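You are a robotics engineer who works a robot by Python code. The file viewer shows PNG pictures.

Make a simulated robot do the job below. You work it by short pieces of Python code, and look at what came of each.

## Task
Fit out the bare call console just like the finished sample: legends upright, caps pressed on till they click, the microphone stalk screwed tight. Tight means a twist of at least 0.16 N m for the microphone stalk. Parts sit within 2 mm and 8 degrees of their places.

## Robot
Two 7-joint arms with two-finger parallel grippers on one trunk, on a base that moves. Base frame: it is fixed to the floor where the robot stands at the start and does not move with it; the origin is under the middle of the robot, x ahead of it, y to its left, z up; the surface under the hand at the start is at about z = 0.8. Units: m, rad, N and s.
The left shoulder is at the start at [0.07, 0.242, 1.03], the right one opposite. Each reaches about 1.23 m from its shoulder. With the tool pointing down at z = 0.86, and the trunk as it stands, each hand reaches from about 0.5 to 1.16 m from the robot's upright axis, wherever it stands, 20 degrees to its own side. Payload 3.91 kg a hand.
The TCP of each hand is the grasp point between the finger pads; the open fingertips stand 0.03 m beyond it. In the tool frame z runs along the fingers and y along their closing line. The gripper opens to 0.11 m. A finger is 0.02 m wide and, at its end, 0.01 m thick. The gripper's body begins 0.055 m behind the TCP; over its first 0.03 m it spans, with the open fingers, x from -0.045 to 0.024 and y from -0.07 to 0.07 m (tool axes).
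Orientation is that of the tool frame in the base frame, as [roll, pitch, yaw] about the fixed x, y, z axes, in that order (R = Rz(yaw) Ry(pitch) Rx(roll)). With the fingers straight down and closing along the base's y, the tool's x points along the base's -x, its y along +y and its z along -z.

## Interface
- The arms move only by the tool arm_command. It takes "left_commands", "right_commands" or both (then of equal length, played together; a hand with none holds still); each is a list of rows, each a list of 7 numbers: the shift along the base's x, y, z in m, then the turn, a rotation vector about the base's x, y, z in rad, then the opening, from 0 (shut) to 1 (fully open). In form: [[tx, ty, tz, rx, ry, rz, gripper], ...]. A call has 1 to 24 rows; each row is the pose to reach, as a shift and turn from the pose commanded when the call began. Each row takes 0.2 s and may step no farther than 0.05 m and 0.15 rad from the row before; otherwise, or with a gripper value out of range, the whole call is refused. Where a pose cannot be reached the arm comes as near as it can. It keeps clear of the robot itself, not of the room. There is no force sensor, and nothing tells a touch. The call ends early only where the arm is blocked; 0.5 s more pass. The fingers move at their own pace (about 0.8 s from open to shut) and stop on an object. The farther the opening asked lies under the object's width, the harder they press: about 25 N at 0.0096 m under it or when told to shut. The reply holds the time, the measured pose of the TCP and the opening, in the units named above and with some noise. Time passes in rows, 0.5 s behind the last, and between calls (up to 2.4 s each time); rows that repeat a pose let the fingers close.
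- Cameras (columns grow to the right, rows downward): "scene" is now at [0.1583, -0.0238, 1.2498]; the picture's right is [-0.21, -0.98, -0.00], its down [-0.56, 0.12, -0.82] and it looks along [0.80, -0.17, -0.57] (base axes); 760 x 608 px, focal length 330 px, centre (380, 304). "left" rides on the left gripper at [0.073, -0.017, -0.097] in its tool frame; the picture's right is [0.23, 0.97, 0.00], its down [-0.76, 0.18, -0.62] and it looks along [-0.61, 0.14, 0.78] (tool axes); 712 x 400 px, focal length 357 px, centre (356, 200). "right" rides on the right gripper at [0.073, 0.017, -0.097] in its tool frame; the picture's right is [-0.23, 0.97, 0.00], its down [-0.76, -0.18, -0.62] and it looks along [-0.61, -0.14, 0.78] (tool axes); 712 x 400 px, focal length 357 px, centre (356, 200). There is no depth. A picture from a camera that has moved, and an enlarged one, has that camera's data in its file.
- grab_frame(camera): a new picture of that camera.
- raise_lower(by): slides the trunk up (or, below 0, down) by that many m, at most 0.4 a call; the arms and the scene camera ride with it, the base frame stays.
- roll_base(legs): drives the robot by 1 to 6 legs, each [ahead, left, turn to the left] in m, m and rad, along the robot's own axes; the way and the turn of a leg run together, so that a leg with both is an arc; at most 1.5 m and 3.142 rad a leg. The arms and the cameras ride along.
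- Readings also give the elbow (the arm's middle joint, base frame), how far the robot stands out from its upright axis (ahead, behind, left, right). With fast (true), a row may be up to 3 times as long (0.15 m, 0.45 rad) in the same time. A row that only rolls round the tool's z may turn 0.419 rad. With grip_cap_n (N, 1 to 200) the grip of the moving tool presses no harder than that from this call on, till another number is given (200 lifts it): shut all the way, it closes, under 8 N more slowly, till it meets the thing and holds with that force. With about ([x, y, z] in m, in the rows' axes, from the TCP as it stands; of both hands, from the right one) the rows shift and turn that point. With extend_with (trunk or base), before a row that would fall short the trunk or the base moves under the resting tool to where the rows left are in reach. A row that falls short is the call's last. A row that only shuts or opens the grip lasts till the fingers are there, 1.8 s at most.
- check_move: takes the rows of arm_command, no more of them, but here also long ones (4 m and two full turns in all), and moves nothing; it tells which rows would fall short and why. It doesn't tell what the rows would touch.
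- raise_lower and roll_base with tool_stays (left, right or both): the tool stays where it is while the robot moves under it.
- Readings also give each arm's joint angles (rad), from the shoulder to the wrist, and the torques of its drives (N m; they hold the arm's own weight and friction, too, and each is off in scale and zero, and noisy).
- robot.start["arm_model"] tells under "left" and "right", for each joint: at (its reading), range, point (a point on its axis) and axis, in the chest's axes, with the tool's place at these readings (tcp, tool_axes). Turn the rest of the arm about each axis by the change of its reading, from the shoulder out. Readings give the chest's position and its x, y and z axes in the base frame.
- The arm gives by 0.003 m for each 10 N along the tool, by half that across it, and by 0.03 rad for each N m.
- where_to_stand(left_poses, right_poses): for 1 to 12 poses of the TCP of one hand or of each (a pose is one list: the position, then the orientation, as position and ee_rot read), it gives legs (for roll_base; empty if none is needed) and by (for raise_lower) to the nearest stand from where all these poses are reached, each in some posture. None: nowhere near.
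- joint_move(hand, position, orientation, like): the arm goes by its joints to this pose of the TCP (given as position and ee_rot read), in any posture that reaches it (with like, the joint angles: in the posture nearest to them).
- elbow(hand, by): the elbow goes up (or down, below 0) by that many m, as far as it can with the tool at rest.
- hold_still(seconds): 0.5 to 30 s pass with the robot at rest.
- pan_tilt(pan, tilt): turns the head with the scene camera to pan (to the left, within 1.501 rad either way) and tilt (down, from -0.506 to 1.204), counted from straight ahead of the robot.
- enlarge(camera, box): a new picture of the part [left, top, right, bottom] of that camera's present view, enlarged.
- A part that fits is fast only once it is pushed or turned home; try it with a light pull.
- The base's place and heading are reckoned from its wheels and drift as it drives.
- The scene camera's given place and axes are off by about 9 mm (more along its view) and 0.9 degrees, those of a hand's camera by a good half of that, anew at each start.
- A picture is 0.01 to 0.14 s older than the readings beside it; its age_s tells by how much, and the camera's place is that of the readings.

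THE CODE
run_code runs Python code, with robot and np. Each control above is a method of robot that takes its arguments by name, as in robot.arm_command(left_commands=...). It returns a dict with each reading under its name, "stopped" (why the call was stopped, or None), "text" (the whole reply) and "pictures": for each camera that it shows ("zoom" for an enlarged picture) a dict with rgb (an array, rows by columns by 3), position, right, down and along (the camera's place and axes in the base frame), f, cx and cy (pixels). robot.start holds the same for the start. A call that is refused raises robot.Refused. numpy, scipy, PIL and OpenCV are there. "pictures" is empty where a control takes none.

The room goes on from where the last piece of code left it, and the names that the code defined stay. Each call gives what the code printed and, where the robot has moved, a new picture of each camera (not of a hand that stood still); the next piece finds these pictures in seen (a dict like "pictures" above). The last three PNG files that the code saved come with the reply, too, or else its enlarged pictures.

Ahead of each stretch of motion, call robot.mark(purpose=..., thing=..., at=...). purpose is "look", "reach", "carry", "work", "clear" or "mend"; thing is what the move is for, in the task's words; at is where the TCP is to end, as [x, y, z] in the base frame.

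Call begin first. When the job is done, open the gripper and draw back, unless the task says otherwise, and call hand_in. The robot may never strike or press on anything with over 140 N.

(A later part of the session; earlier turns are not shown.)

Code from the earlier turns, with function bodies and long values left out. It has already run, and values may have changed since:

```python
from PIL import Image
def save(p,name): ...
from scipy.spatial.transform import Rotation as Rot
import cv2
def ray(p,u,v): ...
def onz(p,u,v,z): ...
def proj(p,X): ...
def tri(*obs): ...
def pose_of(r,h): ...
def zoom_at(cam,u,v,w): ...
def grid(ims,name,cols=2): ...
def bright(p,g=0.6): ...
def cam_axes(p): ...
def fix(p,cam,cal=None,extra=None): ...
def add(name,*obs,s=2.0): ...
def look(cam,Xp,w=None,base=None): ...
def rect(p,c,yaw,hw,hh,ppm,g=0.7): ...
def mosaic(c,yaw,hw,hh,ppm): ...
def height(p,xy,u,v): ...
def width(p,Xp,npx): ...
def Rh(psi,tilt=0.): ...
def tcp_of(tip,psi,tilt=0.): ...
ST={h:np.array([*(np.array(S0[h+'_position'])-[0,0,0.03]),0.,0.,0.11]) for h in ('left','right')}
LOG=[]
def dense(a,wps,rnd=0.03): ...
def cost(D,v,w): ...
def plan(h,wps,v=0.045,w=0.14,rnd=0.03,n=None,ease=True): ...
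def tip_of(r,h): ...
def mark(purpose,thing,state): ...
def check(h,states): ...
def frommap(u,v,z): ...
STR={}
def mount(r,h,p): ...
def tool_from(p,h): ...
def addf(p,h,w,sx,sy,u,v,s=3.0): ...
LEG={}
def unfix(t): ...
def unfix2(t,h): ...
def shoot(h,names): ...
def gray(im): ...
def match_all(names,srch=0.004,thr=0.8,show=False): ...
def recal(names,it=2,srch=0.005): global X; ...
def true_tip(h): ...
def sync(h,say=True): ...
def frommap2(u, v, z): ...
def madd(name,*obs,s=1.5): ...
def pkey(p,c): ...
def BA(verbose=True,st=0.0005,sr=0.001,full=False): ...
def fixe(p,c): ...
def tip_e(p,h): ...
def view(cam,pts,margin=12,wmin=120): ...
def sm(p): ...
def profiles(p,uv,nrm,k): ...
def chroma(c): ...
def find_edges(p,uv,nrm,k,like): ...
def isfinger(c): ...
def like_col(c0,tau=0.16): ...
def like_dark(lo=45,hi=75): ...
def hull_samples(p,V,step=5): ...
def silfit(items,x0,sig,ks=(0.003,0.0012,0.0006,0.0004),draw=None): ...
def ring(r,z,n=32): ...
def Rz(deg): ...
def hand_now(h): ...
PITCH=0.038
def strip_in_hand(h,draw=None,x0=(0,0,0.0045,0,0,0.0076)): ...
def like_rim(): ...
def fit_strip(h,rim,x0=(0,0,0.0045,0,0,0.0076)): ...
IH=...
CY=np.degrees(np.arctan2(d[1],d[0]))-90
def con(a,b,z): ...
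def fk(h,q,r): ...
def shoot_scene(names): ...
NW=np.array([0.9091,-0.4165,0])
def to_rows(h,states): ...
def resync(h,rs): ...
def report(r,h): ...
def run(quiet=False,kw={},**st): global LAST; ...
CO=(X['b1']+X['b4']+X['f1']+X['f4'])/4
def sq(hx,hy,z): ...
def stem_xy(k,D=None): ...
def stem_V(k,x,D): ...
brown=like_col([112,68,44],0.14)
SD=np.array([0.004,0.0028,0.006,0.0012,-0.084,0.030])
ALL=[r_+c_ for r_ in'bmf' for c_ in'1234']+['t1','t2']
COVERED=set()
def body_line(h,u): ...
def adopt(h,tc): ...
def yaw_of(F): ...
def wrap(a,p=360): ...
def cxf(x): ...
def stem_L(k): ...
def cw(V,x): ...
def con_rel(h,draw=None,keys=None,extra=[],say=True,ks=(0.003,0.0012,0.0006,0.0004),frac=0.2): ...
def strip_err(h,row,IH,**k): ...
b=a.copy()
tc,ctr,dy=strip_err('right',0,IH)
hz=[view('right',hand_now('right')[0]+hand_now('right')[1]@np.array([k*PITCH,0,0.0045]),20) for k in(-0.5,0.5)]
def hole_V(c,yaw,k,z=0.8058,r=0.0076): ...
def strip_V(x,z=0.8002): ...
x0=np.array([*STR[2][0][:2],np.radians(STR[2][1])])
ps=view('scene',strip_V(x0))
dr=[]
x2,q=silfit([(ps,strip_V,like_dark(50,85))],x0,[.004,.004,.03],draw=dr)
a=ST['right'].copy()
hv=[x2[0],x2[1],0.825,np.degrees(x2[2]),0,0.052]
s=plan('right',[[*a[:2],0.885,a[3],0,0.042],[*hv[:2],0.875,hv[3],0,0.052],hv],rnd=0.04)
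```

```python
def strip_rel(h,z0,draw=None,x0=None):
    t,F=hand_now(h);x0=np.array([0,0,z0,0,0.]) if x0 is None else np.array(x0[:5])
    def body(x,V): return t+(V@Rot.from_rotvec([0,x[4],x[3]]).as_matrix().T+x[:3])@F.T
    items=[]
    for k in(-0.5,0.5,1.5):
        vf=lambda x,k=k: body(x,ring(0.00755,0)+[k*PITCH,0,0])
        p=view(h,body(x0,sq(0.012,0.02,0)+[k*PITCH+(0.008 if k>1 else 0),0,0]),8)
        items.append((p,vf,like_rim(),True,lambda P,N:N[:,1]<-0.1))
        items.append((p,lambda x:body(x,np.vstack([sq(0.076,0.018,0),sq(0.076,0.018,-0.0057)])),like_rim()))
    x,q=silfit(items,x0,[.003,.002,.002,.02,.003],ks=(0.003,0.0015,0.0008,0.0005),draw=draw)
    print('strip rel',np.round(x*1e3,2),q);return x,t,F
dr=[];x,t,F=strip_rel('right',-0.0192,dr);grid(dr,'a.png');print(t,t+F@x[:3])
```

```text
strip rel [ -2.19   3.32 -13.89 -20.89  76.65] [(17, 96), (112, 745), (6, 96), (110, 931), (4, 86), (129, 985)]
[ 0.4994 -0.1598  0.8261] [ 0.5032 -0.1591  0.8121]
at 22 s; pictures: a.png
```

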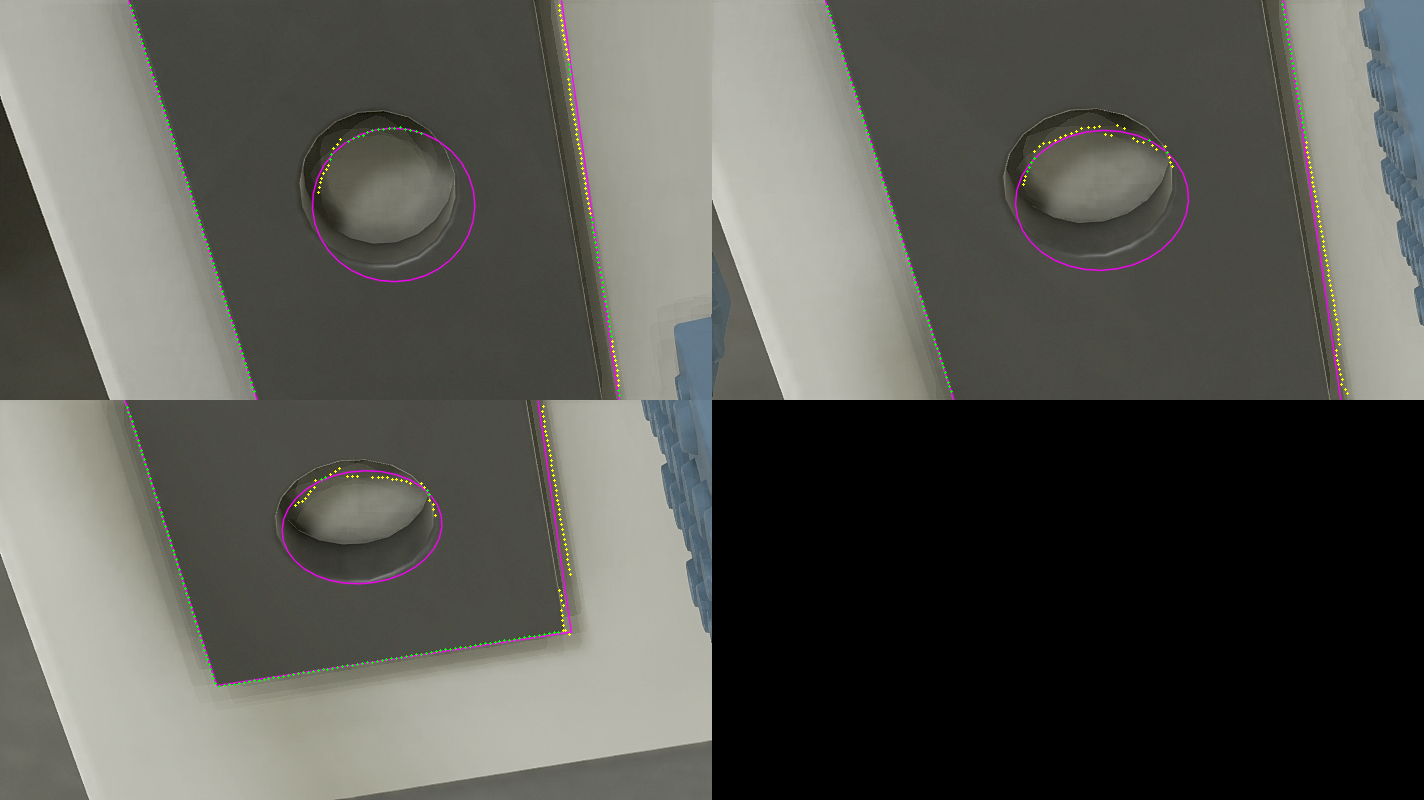

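```python
def strip_views(h,z0):
    t,F=hand_now(h);return [view(h,t+(sq(0.012,0.02,0)+[k*PITCH+(0.008 if k>1 else 0),0,z0])@F.T,8) for k in(-0.5,0.5,1.5)]
hz=strip_views('right',-0.0192)
x=fit_strip('right',[(hz[0],-0.5,[(300,188),(456,184),(376,110),(380,267)]),(hz[1],0.5,[(292,182),(460,180),(375,108),(378,256)]),(hz[2],1.5,[(276,122),(434,118),(353,60),(358,181)])],x0=(0,0,-0.0195,0,0,0.0076))
t,F=hand_now('right');print(t+F@x[:3])
assert np.abs(x[:2]).max()<0.004 and abs(x[2]+0.02)<0.003
a=ST['right'].copy();g=a.copy();g[:3]+=F@x[:3]+[0,0,-0.0029];g[3]+=np.degrees(x[3]);g[5]=0.047
s=plan('right',[g],v=0.012);c=s[-1].copy();c[5]=0
r=run(right=np.vstack([s,c]))
hz=strip_views('right',0.003);grid([bright(p,0.45) for p in hz],'a.png')
```

```text
strip in hand [ -0.77   1.6  -21.28  -5.5   -0.41   7.68] res [-0.4 -0.1  1.5  1.3 -0.8 -1.3  0.9  1.2 -1.  -0.8  0.  -0.3]
[ 0.501  -0.1597  0.8048]
right tip [ 0.5045 -0.1595  0.8004] err mm [ 0.1 -0.5 -0.4] rot [0.0019 0.002  0.0054] w 0.0349 elbow z 1.1301 q7 0.337 tq [30.5, 4.86, 13.89, 6.56, 0.59, 0.32, 0.37]
at 24 s; pictures: scene, right, a.png
```

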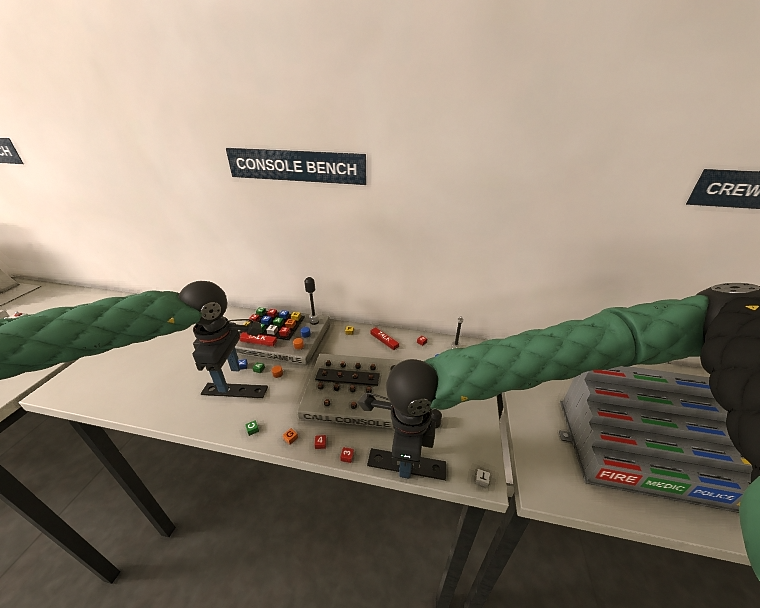

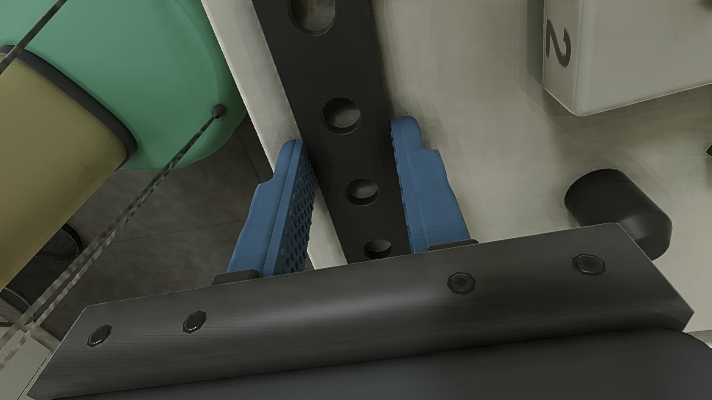

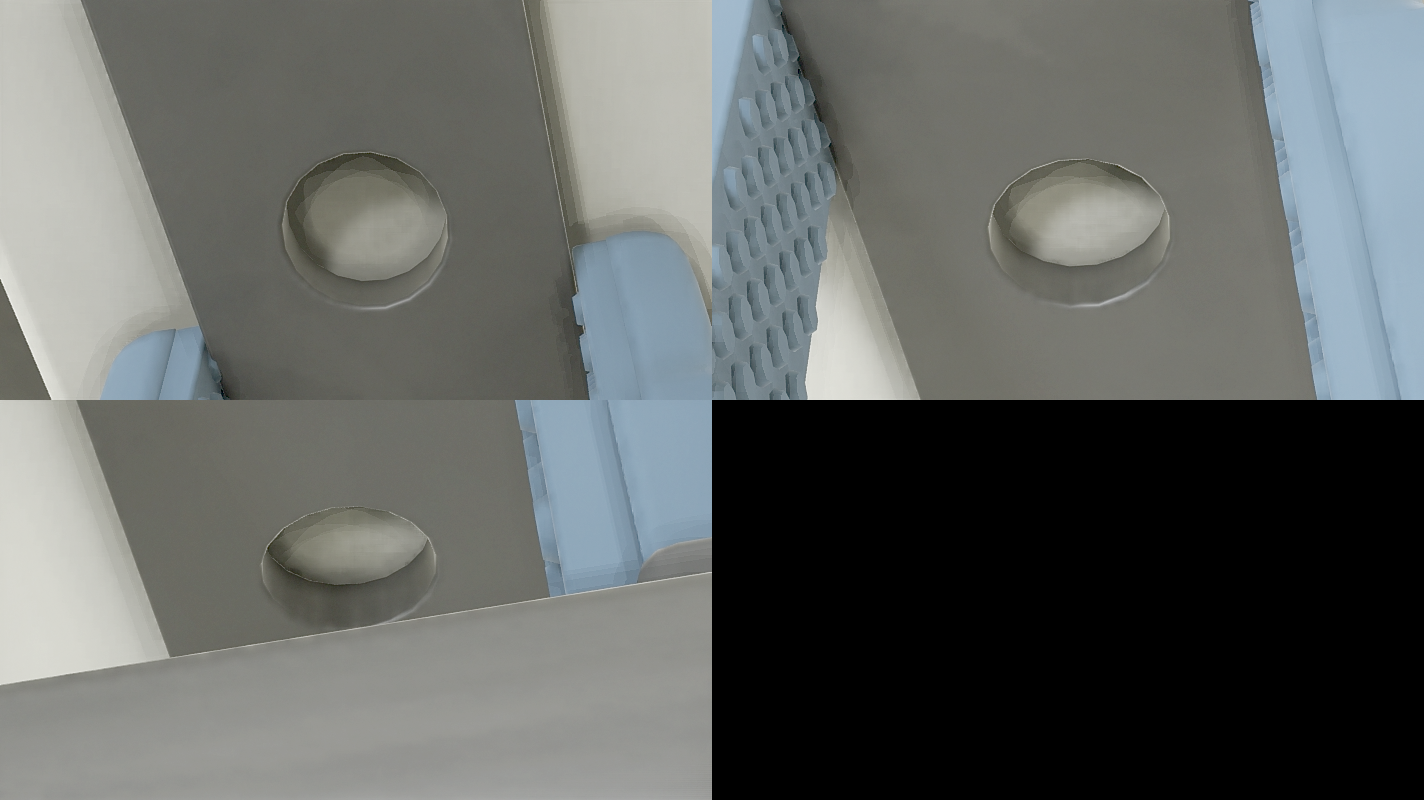

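```python
IH=fit_strip('right',[(hz[0],-0.5,[(281,228),(448,226),(363,152),(366,310)]),(hz[1],0.5,[(276,230),(459,228),(368,158),(370,306)]),(hz[2],1.5,[(261,168),(438,165),(350,106)])],x0=(0,0,0.004,0,0,0.00766))
print(true_tip('right')[0])
psi=CY-90-0.15
tgt=con(-PITCH,0,CO[2]+0.0045)-Rz(psi)@[IH[0],IH[1],0]
mark('carry','black strip',[*tgt[:2],0.837,psi,0,0])
a=ST['right'].copy()
s=plan('right',[[*a[:2],0.875,a[3],0,0],[*tgt[:2],0.875,psi,0,0],[*tgt,psi,0,0]],rnd=0.035)
r=run(right=s)
tc,ctr,dy=strip_err('right',-1,IH)
```

```text
strip in hand [ 1.46 -0.04  4.41  2.66 -1.92  7.75] res [-0.3 -0.4  0.8  1.  -0.7 -0.5  0.6  0.2 -0.3 -0.4 -0.1]
[ 0.5058 -0.159   0.8017]
right tip [ 0.6953 -0.0655  0.848 ] err mm [-0.4 -3.5  1.2] rot [-0.0007  0.004  -0.0022] w 0.0349 elbow z 1.1571 q7 0.08 tq [43.25, 1.87, 18.38, 3.25, 0.54, 0.26, 0.37]
console fit mm [-1.51 -0.08  0.14  0.28  0.03  0.92] {'b2': (97, 115), 'b3': (78, 96), 'b4': (63, 82), 'm2': (91, 106), 'm3': (56, 90), 'f2': (14, 101), 't1': (97, 103)} tip in console mm [-37.7   -1.24   6.18]
strip centre [ 0.26 -2.7  10.59] yaw err -0.05 tilt [ 0.0016 -0.002 ]
at 27 s; pictures: scene, right, 340_zoom.png, 342_zoom.png, 344_zoom.png
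```

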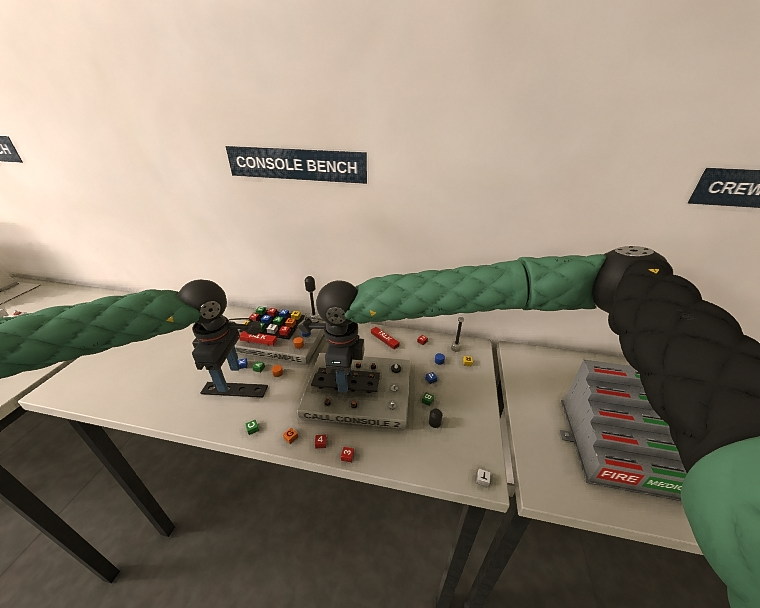

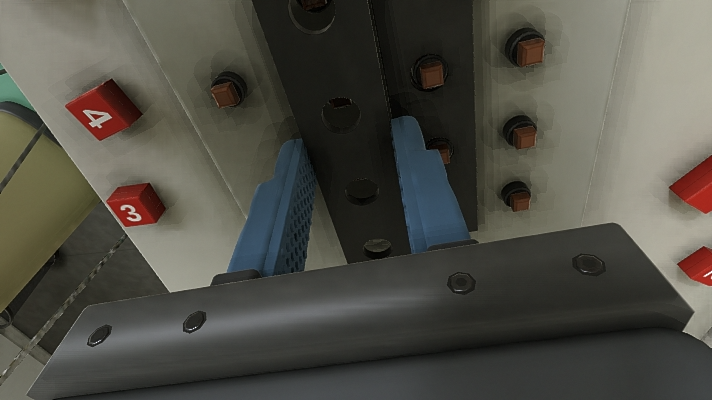

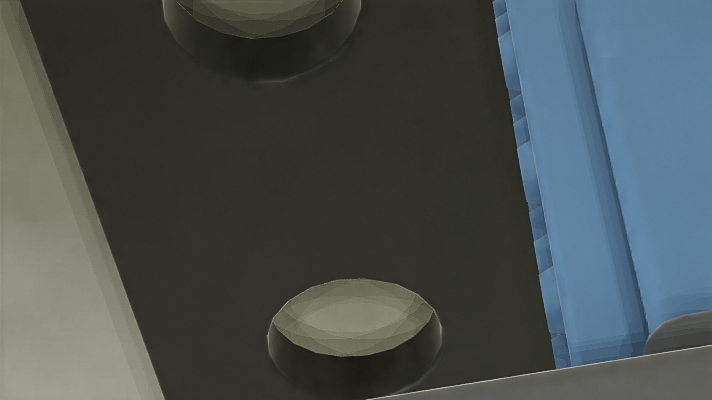

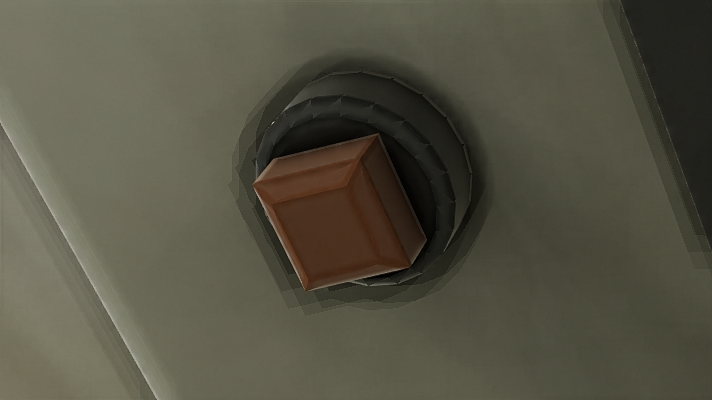

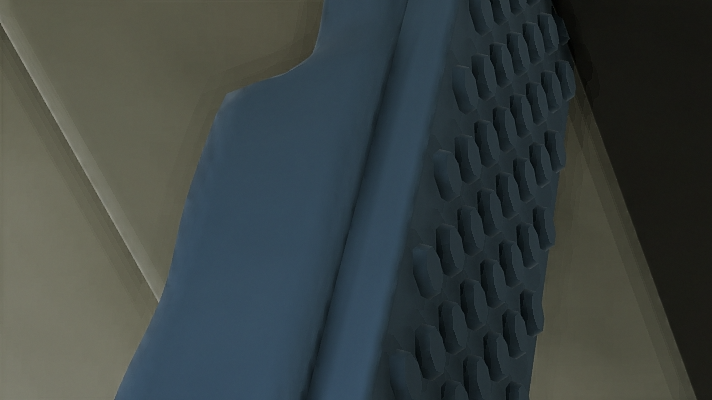

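```python
def blank(): Image.new('RGB',(4,4)).save('z.png')
tc,ctr,dy=strip_err('right',-1,IH);adopt('right',tc)
a=ST['right'].copy();a[:2]-=(Rz(CY)@ctr)[:2];a[3]-=dy;a[2]-=0.002;b=a.copy();b[2]=CO[2]-0.0035
r=run(right=np.vstack([a,plan('right',[a,b],v=0.004,rnd=0.0005)[1:]]))
tc,ctr,dy=strip_err('right',-1,IH);blank()
```

```text
console fit mm [-1.51 -0.08  0.14  0.27  0.02  0.94] {'b2': (98, 115), 'b3': (79, 96), 'b4': (63, 82), 'm2': (92, 106), 'm3': (56, 90), 'f2': (14, 101), 't1': (97, 103)} tip in console mm [-37.7   -1.24   6.18]
strip centre [ 0.26 -2.7  10.59] yaw err -0.05 tilt [ 0.0016 -0.002 ]
ST shift mm [-0.63 -2.64  1.68]
right tip [ 0.6971 -0.0602  0.8374] err mm [ 1.4  1.8 -1.4] rot [-0.0007  0.004  -0.003 ] w 0.0349 elbow z 1.1446 q7 0.082 tq [43.29, 2.38, 18.05, 3.43, 0.46, 0.31, 0.38]
console fit mm [-0.83 -0.14  0.36 -0.09  0.82  1.38] {'b2': (87, 119), 'b3': (73, 101), 'b4': (65, 86), 'm2': (89, 111), 'm3': (39, 93), 'f1': (61, 127), 'f2': (67, 103), 'f3': (67, 88), 'f4': (37, 78), 't1': (91, 107)} tip in console mm [-37.56   3.59  -5.06]
strip centre [ 0.4   2.14 -0.65] yaw err -0.05 tilt [ 0.0009 -0.0018]
at 28 s; pictures: scene, right
```

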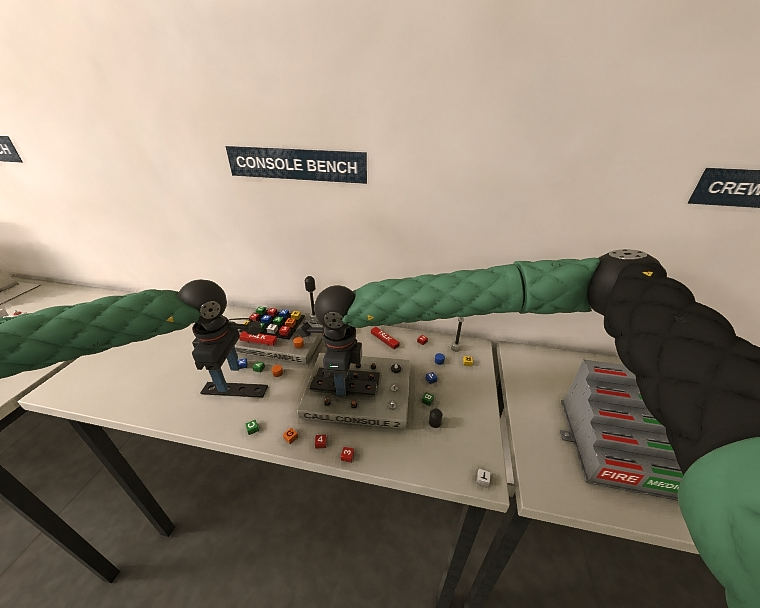

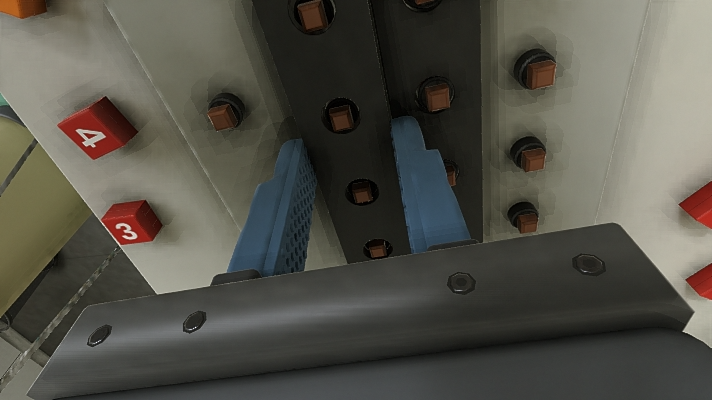

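```python
for L in LOG:
    C=np.array(L['chest axes']);print(L['t'],L['chest position'],'pitch',C[0,2],'roll',C[1,2],'yaw',C[0,1],L['trunk travel left (down, up)'],L['right_position'],L['left_position'])
```

```text
3.2 [0.0097, -0.0004, 1.0315] pitch -0.0088 roll 0.0012 yaw 0.0 [-0.475, 0.465] [0.6226, -0.3422, 0.9571] [0.7437, 0.1699, 0.9792]
5.4 [0.0098, -0.0003, 1.0311] pitch -0.0089 roll 0.001 yaw 0.0 [-0.475, 0.465] [0.615, -0.3317, 0.8693] [0.7737, 0.1961, 0.8679]
7.2 [0.0096, -0.0003, 1.0313] pitch -0.0087 roll 0.001 yaw -0.0001 [-0.475, 0.465] [0.614, -0.3296, 0.8294] [0.7739, 0.1965, 0.8675]
9.1 [0.0093, -0.0004, 1.0318] pitch -0.0089 roll 0.0002 yaw 0.0002 [-0.477, 0.463] [0.6567, -0.2414, 0.9134] [0.7737, 0.1974, 0.8689]
15.3 [0.0118, 0.0017, 1.202] pitch -0.0104 roll -0.0007 yaw 0.0 [-0.647, 0.293] [0.7335, -0.0758, 0.8963] [0.7739, 0.1981, 0.8683]
17.9 [0.012, 0.0017, 1.2025] pitch -0.0106 roll -0.0007 yaw 0.0 [-0.647, 0.293] [0.7313, -0.074, 0.8695] [0.774, 0.1981, 0.8683]
19.1 [0.0121, 0.0018, 1.2025] pitch -0.0106 roll -0.0008 yaw 0.0 [-0.647, 0.293] [0.7309, -0.0756, 0.8602] [0.774, 0.1982, 0.8682]
19.7 [0.0118, 0.0017, 1.2025] pitch -0.0104 roll -0.0007 yaw 0.0 [-0.647, 0.293] [0.7298, -0.0764, 0.8604] [0.7739, 0.1982, 0.8685]
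22.4 [0.0113, -0.0002, 1.2039] pitch -0.0093 roll 0.0001 yaw 0.0 [-0.647, 0.293] [0.5012, -0.1596, 0.8562] [0.774, 0.1977, 0.8685]
24.3 [0.0111, -0.0004, 1.2021] pitch -0.0093 roll 0.0001 yaw 0.0 [-0.647, 0.293] [0.5046, -0.1596, 0.8304] [0.7739, 0.1977, 0.8684]
27.2 [0.0128, 0.0003, 1.1997] pitch -0.0104 roll -0.0007 yaw 0.0 [-0.647, 0.293] [0.6954, -0.0655, 0.878] [0.7749, 0.1989, 0.8687]
28.4 [0.0128, 0.0004, 1.1997] pitch -0.0104 roll -0.0008 yaw 0.0 [-0.647, 0.293] [0.6972, -0.0602, 0.8674] [0.7749, 0.199, 0.8686]
at 28 s; pictures: none, as the robot has not moved
```

```python
adopt('right',tc)
a=ST['right'].copy();a[:2]-=0.9*(Rz(CY)@ctr)[:2];a[2]+=0.0003;b=a.copy();b[2]=CO[2]-0.0061
r=run(right=np.vstack([a,(a+b)/2,b]))
tc,ctr,dy=strip_err('right',-1,IH)
hz=strip_views('right',0.003);grid([bright(p,0.45) for p in hz[:2]],'a.png')
```

```text
ST shift mm [ 1.08  1.89 -1.56]
right tip [ 0.6956 -0.062   0.8357] err mm [-0.2 -0.2 -0.5] rot [-0.0007  0.004  -0.003 ] w 0.0349 elbow z 1.149 q7 0.082 tq [43.43, 2.05, 17.79, 2.83, 0.54, 0.42, 0.36]
console fit mm [-0.   -1.15  1.19 -0.07 -0.04  2.48] {'b2': (83, 124), 'b3': (77, 101), 'b4': (64, 86), 'm2': (87, 112), 'm3': (48, 94), 'f2': (79, 105), 'f3': (54, 90), 'f4': (19, 78), 't1': (98, 110)} tip in console mm [-38.7    1.63  -5.47]
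strip centre [-0.75  0.17 -1.06] yaw err -0.03 tilt [ 0.0004 -0.001 ]
at 29 s; pictures: scene, a.png
```

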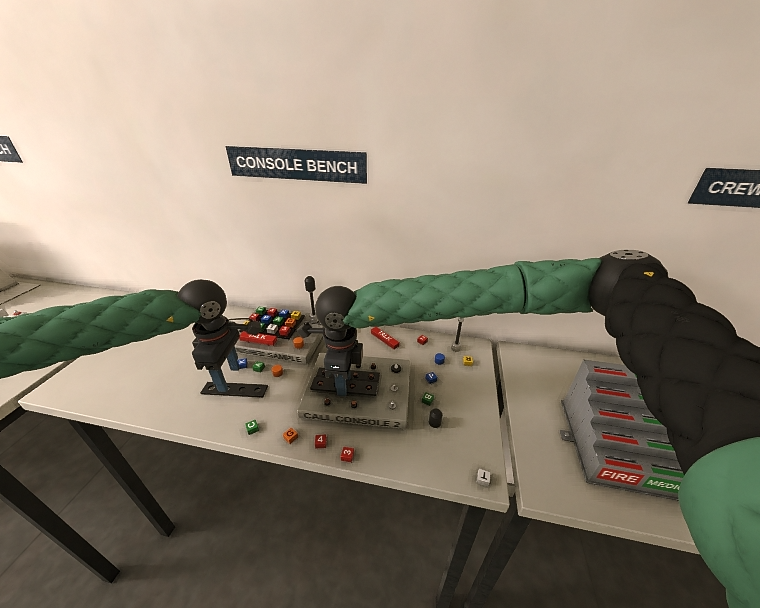

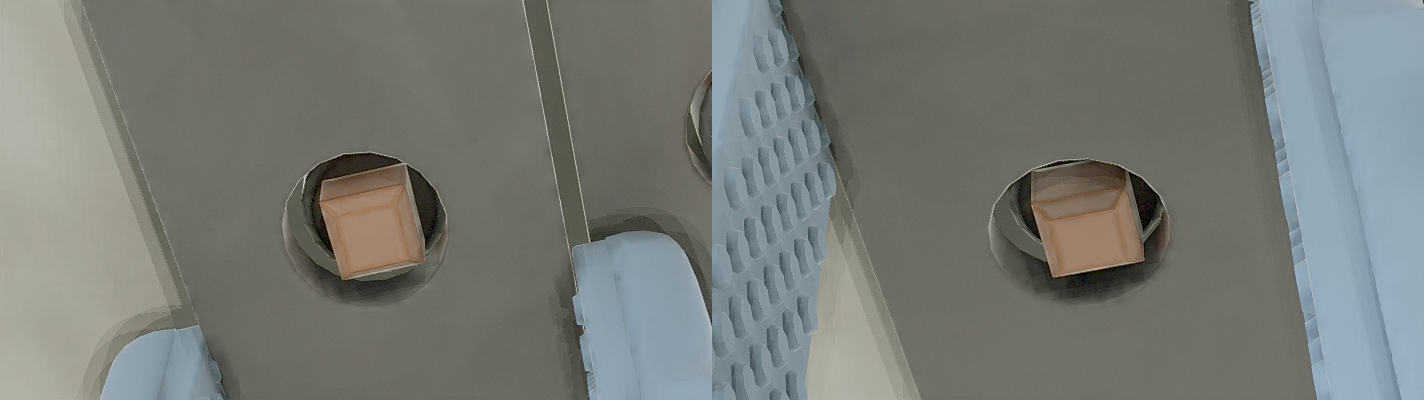

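```python
a=ST['right'].copy();a[:2]+=(Rz(CY)@[0.0007,-0.0001,0])[:2];b=a.copy();b[2]-=0.0007
r=run(right=np.vstack([a,b]))
tc,ctr,dy=strip_err('right',-1,IH)
if np.hypot(*ctr[:2])<0.0007:
    c=b.copy();c[5]=0.042;mark('clear','black strip',c);r=run(right=[c])
hz=strip_views('right',0.003);ps=view('scene',[con(-0.083,0.03,0.84),con(0.038,-0.057,0.84),con(-0.038,0.057,0.84)])
grid([bright(p,0.45) for p in hz[:2]]+[bright(ps)[100:500]],'a.png')
```

```text
right tip [ 0.6957 -0.0623  0.8368] err mm [-0.7 -0.1  1.3] rot [ 0.0009  0.0056 -0.002 ] w 0.0349 elbow z 1.149 q7 0.08 tq [41.43, 2.39, 16.76, 1.77, 0.12, 0.24, 0.41]
console fit mm [ 0.34 -1.47  1.15  0.22 -0.7   0.54] {'b2': (97, 124), 'b3': (77, 101), 'b4': (65, 86), 'm2': (88, 112), 'm3': (41, 94), 'f1': (64, 130), 'f2': (76, 105), 'f3': (68, 91), 'f4': (12, 78), 't1': (95, 110)} tip in console mm [-37.59   1.6   -6.11]
strip centre [ 0.37  0.14 -1.7 ] yaw err -0.06 tilt [ 0.0011 -0.002 ]
right tip [ 0.6959 -0.0626  0.8367] err mm [-0.5 -0.5  1.2] rot [-0.0002 -0.0006 -0.003 ] w 0.042 elbow z 1.1516 q7 0.082 tq [40.48, 1.83, 15.9, 3.28, 0.44, 0.25, 0.39]
at 30 s; pictures: scene, right, a.png
```

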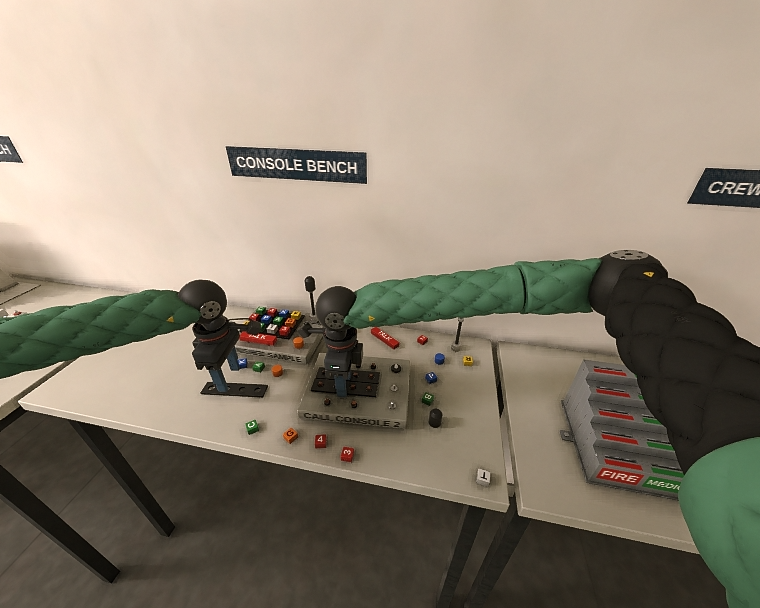

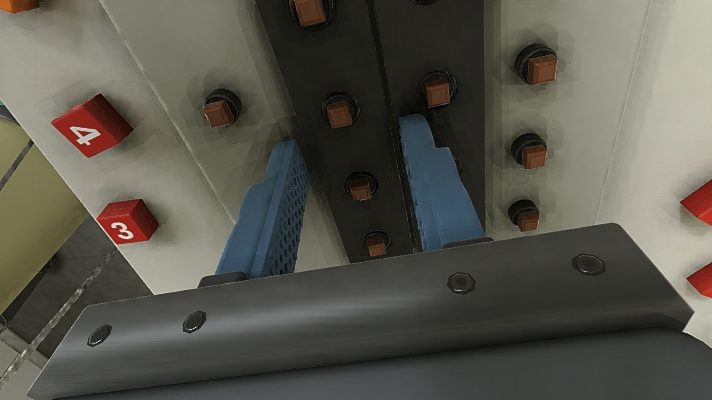

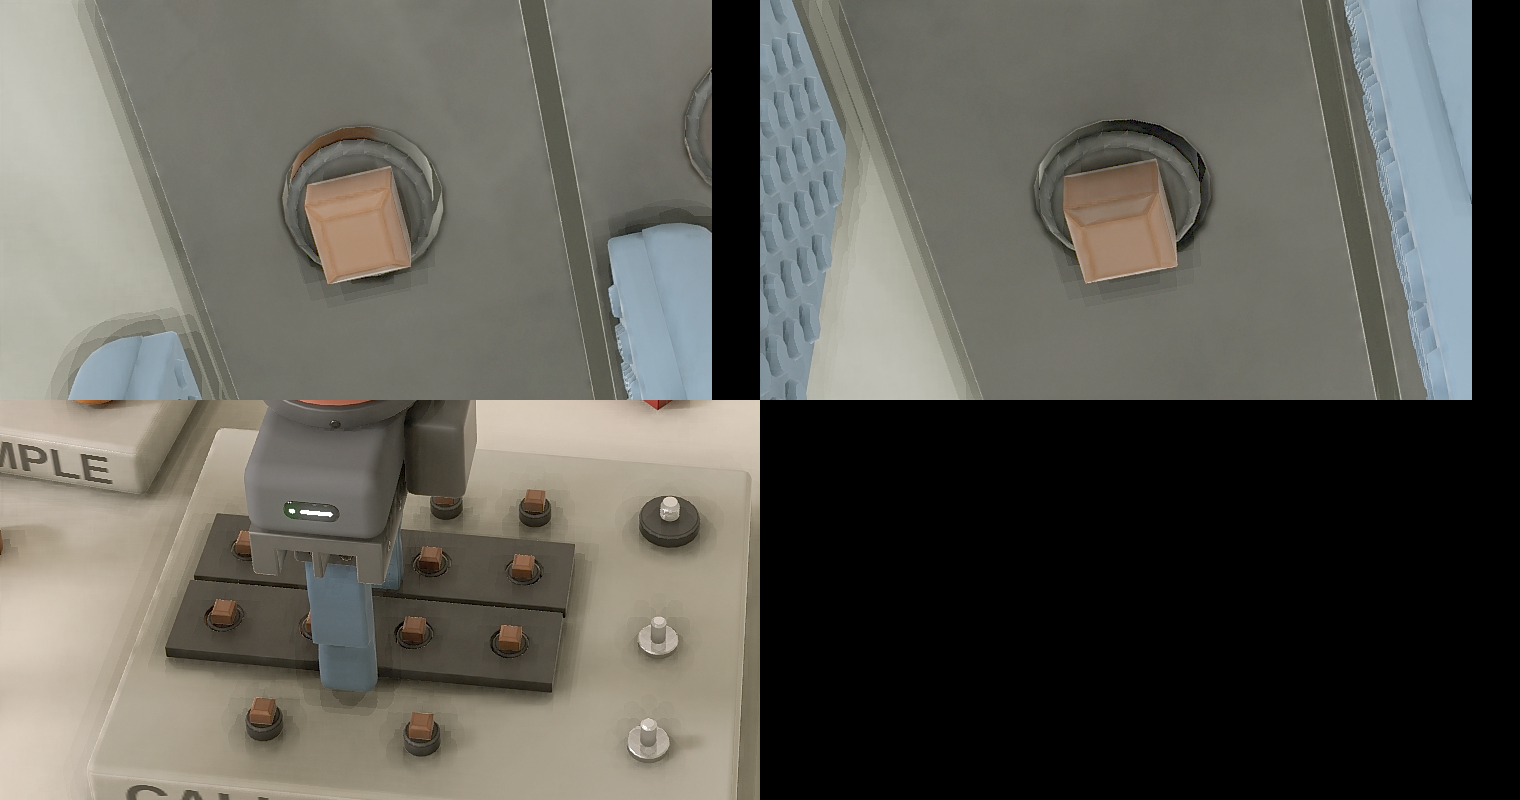

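```python
CD=np.array([0.011,0.0143,0.0006])
def cap_L(D=None,hy=None):
    D=CD if D is None else D;hy=D[0] if hy is None else hy
    return np.vstack([sq(D[0],hy,-D[1]),sq(D[0],hy,-D[2]),sq(D[0]-D[2],hy-D[2],0)])
COL=dict(red=[150,28,22],green=[35,110,40],blue=[35,70,150],yellow=[190,145,20],orange=[190,90,20])
CAPC=dict(C='green',n4='red',K='blue',F='yellow',n2='red',P='blue',A='green',G='orange',R='yellow',B='green',T='white',n3='red',TALK='red')
SLOT=dict(C='b1',n4='b2',K='b3',F='b4',n2='m1',P='m2',A='m3',G='m4',R='f1',B='f2',T='f3',n3='f4')
def like_cap(n):
    c=CAPC.get(n,n)
    if c=='white':
        def f(pr):
            l=pr[...,2];lo=np.percentile(l,10,axis=1,keepdims=True);hi=np.percentile(l,90,axis=1,keepdims=True);return np.clip((l-lo)/(hi-lo+4),0,1)
        return f
    return like_col(COL[c],0.24)
Y0=dict(C=103,K=92,A=60,G=35,n4=-3,n3=75,T=145,B=-125,P=10,R=165,n2=-50,F=-12,TALK=-61)
CAP={};ZT=0.8148;dr=[];ims=[]
for n_ in Y0:
    hy=0.048 if n_=='TALK' else None
    vf=lambda x,hy=hy: cap_L(None,x[3] if hy else None)@Rz(np.degrees(x[2])).T+[x[0],x[1],ZT]
    x0=np.array([*LEG[n_][:2],np.radians(Y0[n_]),0.048]);ps=view('scene',vf(x0));d=[]
    x,q=silfit([(ps,vf,like_cap(n_))],x0,[.004,.004,.3,.005],ks=(0.004,0.003,0.002,0.0012,0.001),draw=d)
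    CAP[n_]=np.array([x[0],x[1],np.degrees(x[2])]);print(n_,CAP[n_],q,round(x[3],4),'wall',round(0.96-NW[:2]@x[:2],3))
    u,v=proj(ps,[x[0],x[1],0.808]).astype(int);im=np.pad(d[0],((100,100),(100,100),(0,0)))[v+40:v+160,u+40:u+160]
    ims.append(np.hstack([cv2.resize(im,(240,240)),rect(ps,[x[0],x[1],ZT],x[2],0.02,0.02,6000)[0]]))
grid(ims,'a.png',3)
```

```text
C [  0.6513   0.1431 108.264 ] [(49, 57)] 0.048 wall 0.427
K [ 0.8425  0.1875 93.2498] [(12, 45)] 0.048 wall 0.272
A [ 0.8369  0.1435 62.6563] [(34, 46)] 0.048 wall 0.259
G [ 0.6127  0.0628 36.7245] [(56, 57)] 0.048 wall 0.429
n4 [ 0.5859  0.0022 -7.6643] [(45, 58)] 0.048 wall 0.428
n3 [ 0.5455 -0.0478 67.1821] [(44, 60)] 0.048 wall 0.444
T [  0.4446  -0.2908 145.8416] [(59, 66)] 0.048 wall 0.435
B [   0.6435   -0.2514 -132.167 ] [(35, 50)] 0.048 wall 0.27
P [ 0.7055 -0.2826 11.554 ] [(45, 46)] 0.048 wall 0.201
R [  0.7421  -0.3993 158.0836] [(41, 43)] 0.048 wall 0.119
n2 [  0.8511  -0.3089 -55.4254] [(38, 38)] 0.048 wall 0.058
F [  0.9344  -0.1095 -12.    ] [(0, 35)] 0.048 wall 0.065
TALK [  0.8842  -0.2043 -60.0818] [(89, 91)] 0.0498 wall 0.071
at 30 s; pictures: a.png
```

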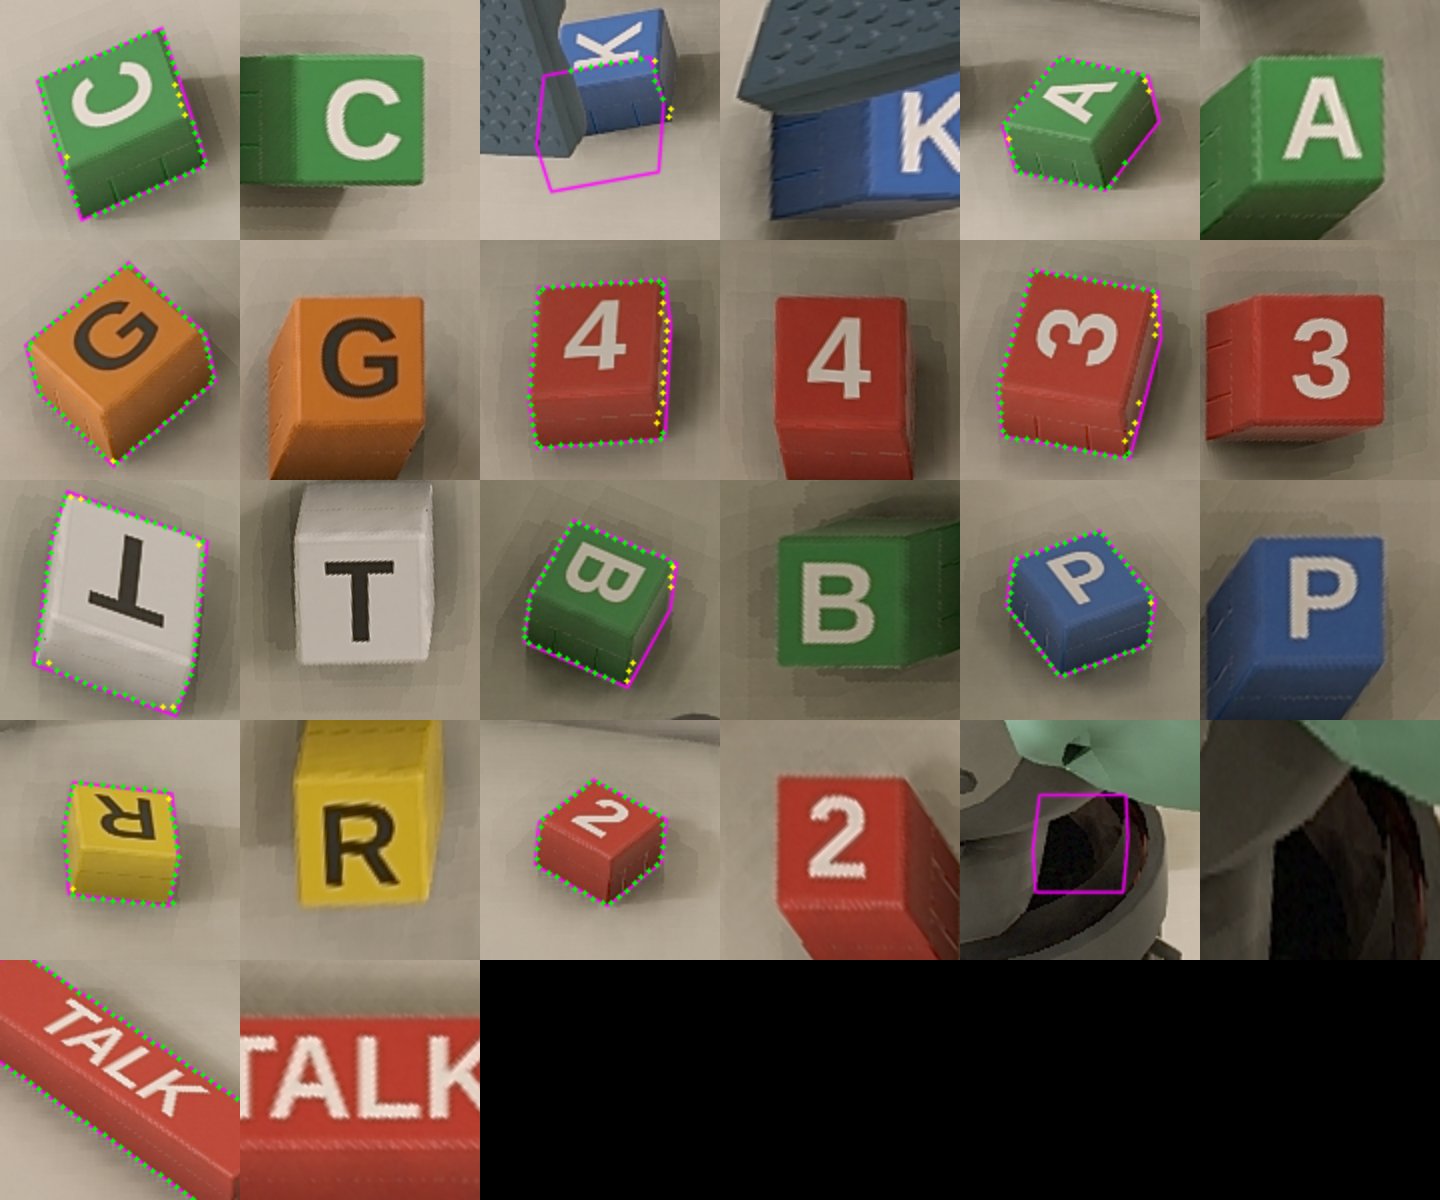

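```python
# keep the commanded state pure: remove the transient lags that were adopted, keep the steady offset
def unshift(h,d): ST[h][:3]-=np.array(d)*1e-3
unshift('right',[0.2,-0.6,0.1])
a=ST['right'].copy();hv=[*CAP['T'][:2],0.835,CAP['T'][2]-180,0,0.036]
mark('reach','T cap',[*hv[:2],0.805,hv[3],0,0])
s=plan('right',[[*a[:2],0.885,a[3],0,0.042],[*hv[:2],0.875,hv[3],0,0.036],hv],rnd=0.04)
r=run(right=s)
ST['left'][:3]=[0.7735,0.1952,0.8395]
g=[0.7743,0.1950,0.8023,74.12,0,0.048]
mark('reach','black strip',g)
s=plan('left',[g],v=0.012);c=s[-1].copy();c[5]=0
r=run(left=np.vstack([s,c]))
hz=strip_views('left',0.0035);grid([bright(p,0.45) for p in hz],'a.png')
```

```text
right tip [ 0.4451 -0.2908  0.8362] err mm [ 0.5 -0.   1.2] rot [-0.0016  0.0023 -0.0014] w 0.0361 elbow z 1.1763 q7 -1.258 tq [19.51, 3.62, 12.61, 6.02, 0.56, 0.43, 0.46]
left tip [0.7741 0.1952 0.8023] err mm [-0.2  0.2  0. ] rot [ 0.003  -0.0003 -0.003 ] w 0.0351 elbow z 1.1261 q7 -0.834 tq [41.95, 4.84, 20.45, 1.28, -0.22, 0.23, 0.23]
at 37 s; pictures: scene, right, left, a.png
```

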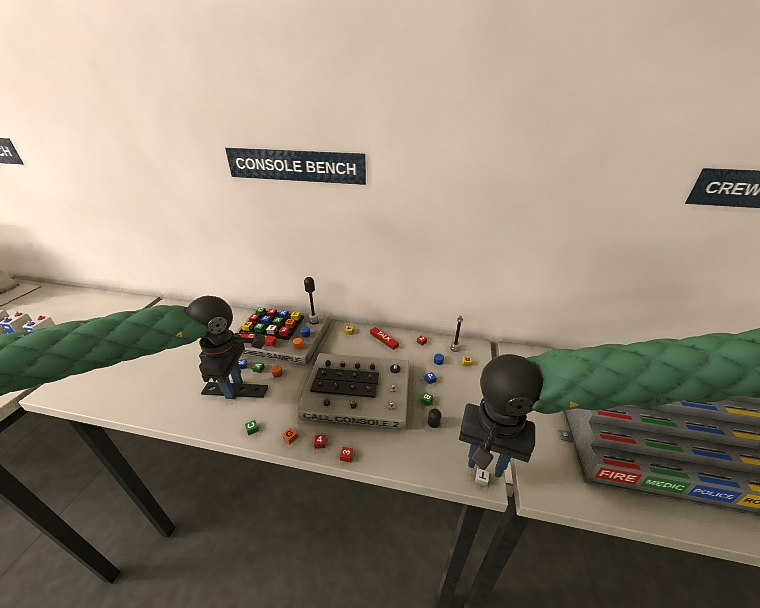

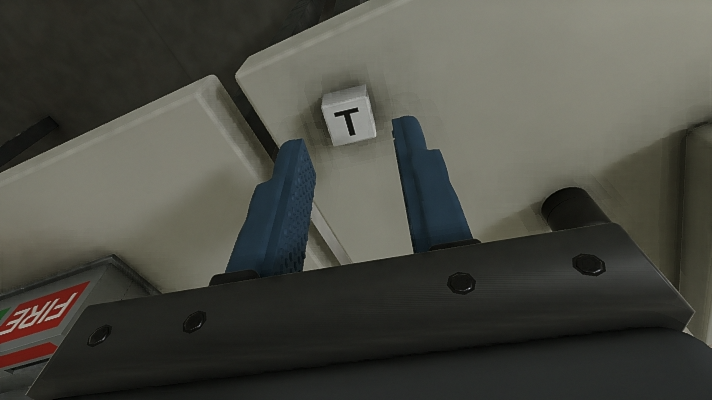

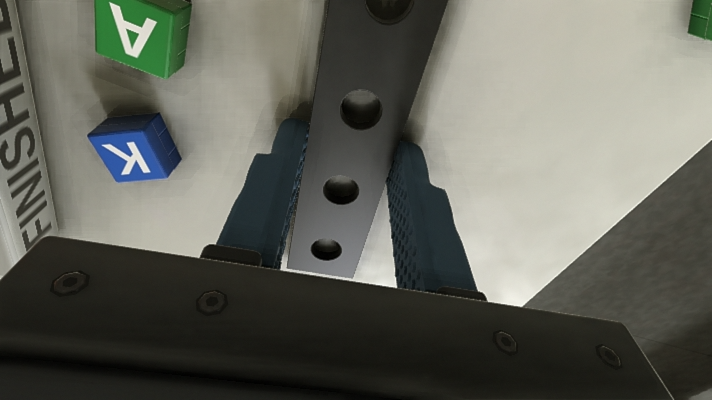

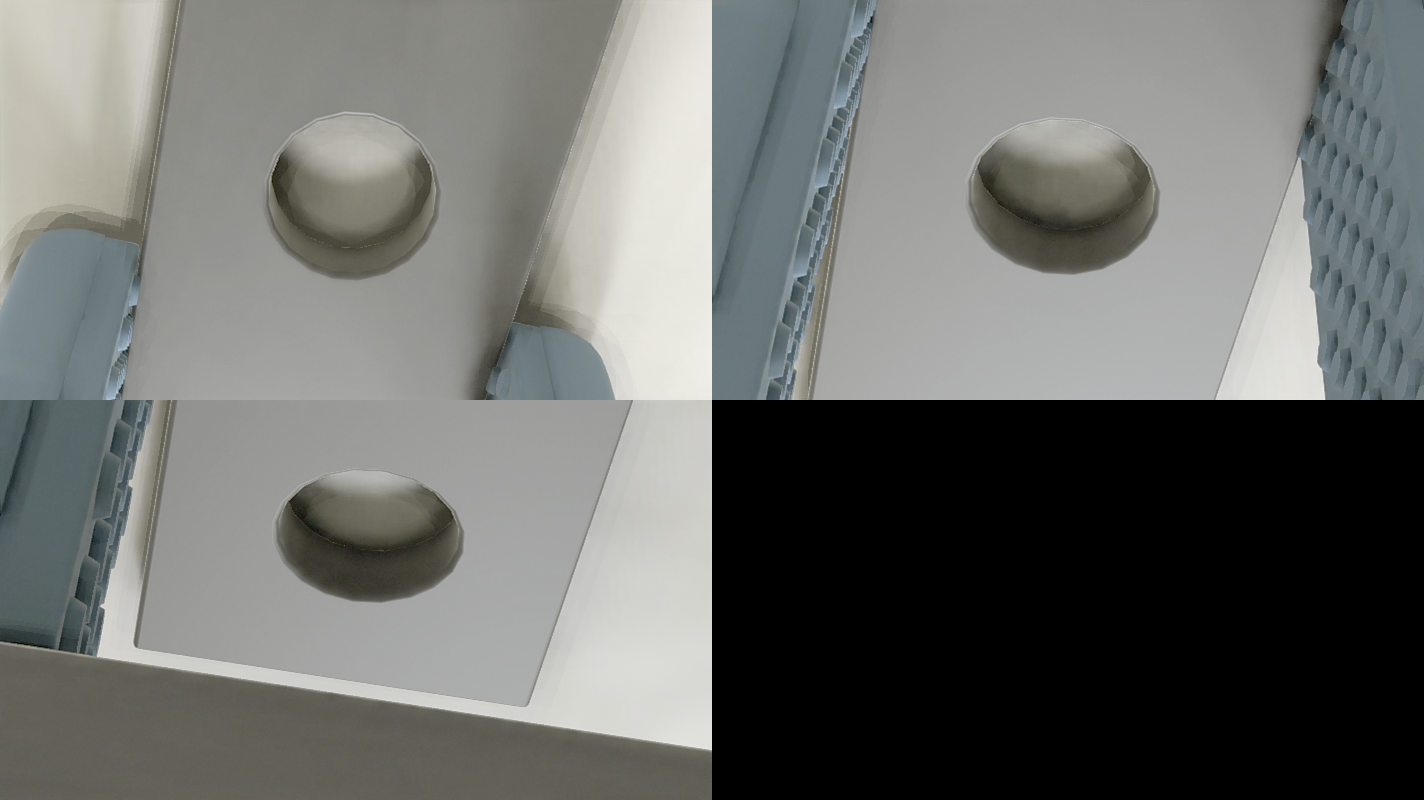

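```python
IH=fit_strip('left',[(hz[0],-0.5,[(266,192),(440,195),(352,112),(353,279)]),(hz[1],0.5,[(256,194),(448,200),(352,118),(354,274)]),(hz[2],1.5,[(276,132),(464,139),(368,69),(372,202)])],x0=(0,0,0.0035,0,0,0.0077))
shoot('left',['K','A']);shoot('right',['T'])
def glide(h,wps,slow=0.012,ns=4,rnd=0.04,v=0.045):
    "flowing path whose last stretch, straight down to the last waypoint, is slow"
    end=np.array(wps[-1],float);pre=end.copy();pre[2]+=slow
    D=dense(ST[h],list(wps[:-1])+[pre],rnd);c=cost(D,v,0.14);L=c[-1];n=3
    def prof(n):
        s=np.ones(n);s[0]=0.5;s[-1]=0.45
        if n>=6: s[1]=0.85;s[-2]=0.8
        return s
    while prof(n).sum()<L: n+=1
    s=np.cumsum(prof(n));s=s/s[-1]*L
    A=np.stack([np.interp(s,c,D[:,j]) for j in range(6)],1)
    f=1-(1-np.arange(1,ns+1)/ns)**1.7
    return np.vstack([A,pre+(end-pre)*f[:,None]])
psi=CY+90+0.1
tgt=con(PITCH,0,CO[2]+0.0045)-Rz(psi)@[IH[0],IH[1],0]
mark('carry','black strip',[*tgt[:2],0.837,psi,0,0])
a=ST['left'].copy()
s=glide('left',[[*a[:2],0.878,a[3],0,0],[*tgt[:2],0.878,psi,0,0],[*tgt,psi,0,0]],rnd=0.035);print(len(s))
r=run(left=s)
tc,ctr,dy=strip_err('left',1,IH);blank()
```

```text
strip in hand [-1.26  0.13  3.54  1.22 -1.95  7.98] res [-0.6 -0.7  1.   0.6 -0.4 -0.3  0.3  1.  -0.6 -0.7  0.6  0.1]
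14
left tip [ 0.7687 -0.0871  0.8448] err mm [ 1.2 -0.3 -2. ] rot [-0.0037 -0.0015  0.0021] w 0.035 elbow z 1.1305 q7 -0.602 tq [48.15, 0.21, 21.49, 0.85, -0.14, 0.02, 0.18]
console fit mm [ 0.07 -0.08 -0.78 -0.56  0.89 -2.06] {'b1': (25, 78), 'b2': (12, 89), 'b3': (12, 106), 'm3': (84, 105), 'm4': (101, 131), 'f3': (90, 105), 'f4': (110, 130), 't2': (91, 113)} tip in console mm [39.9   1.93  2.28]
strip centre [1.78 0.67 5.82] yaw err 0.29 tilt [-0.0026  0.0004]
at 40 s; pictures: scene, left
```

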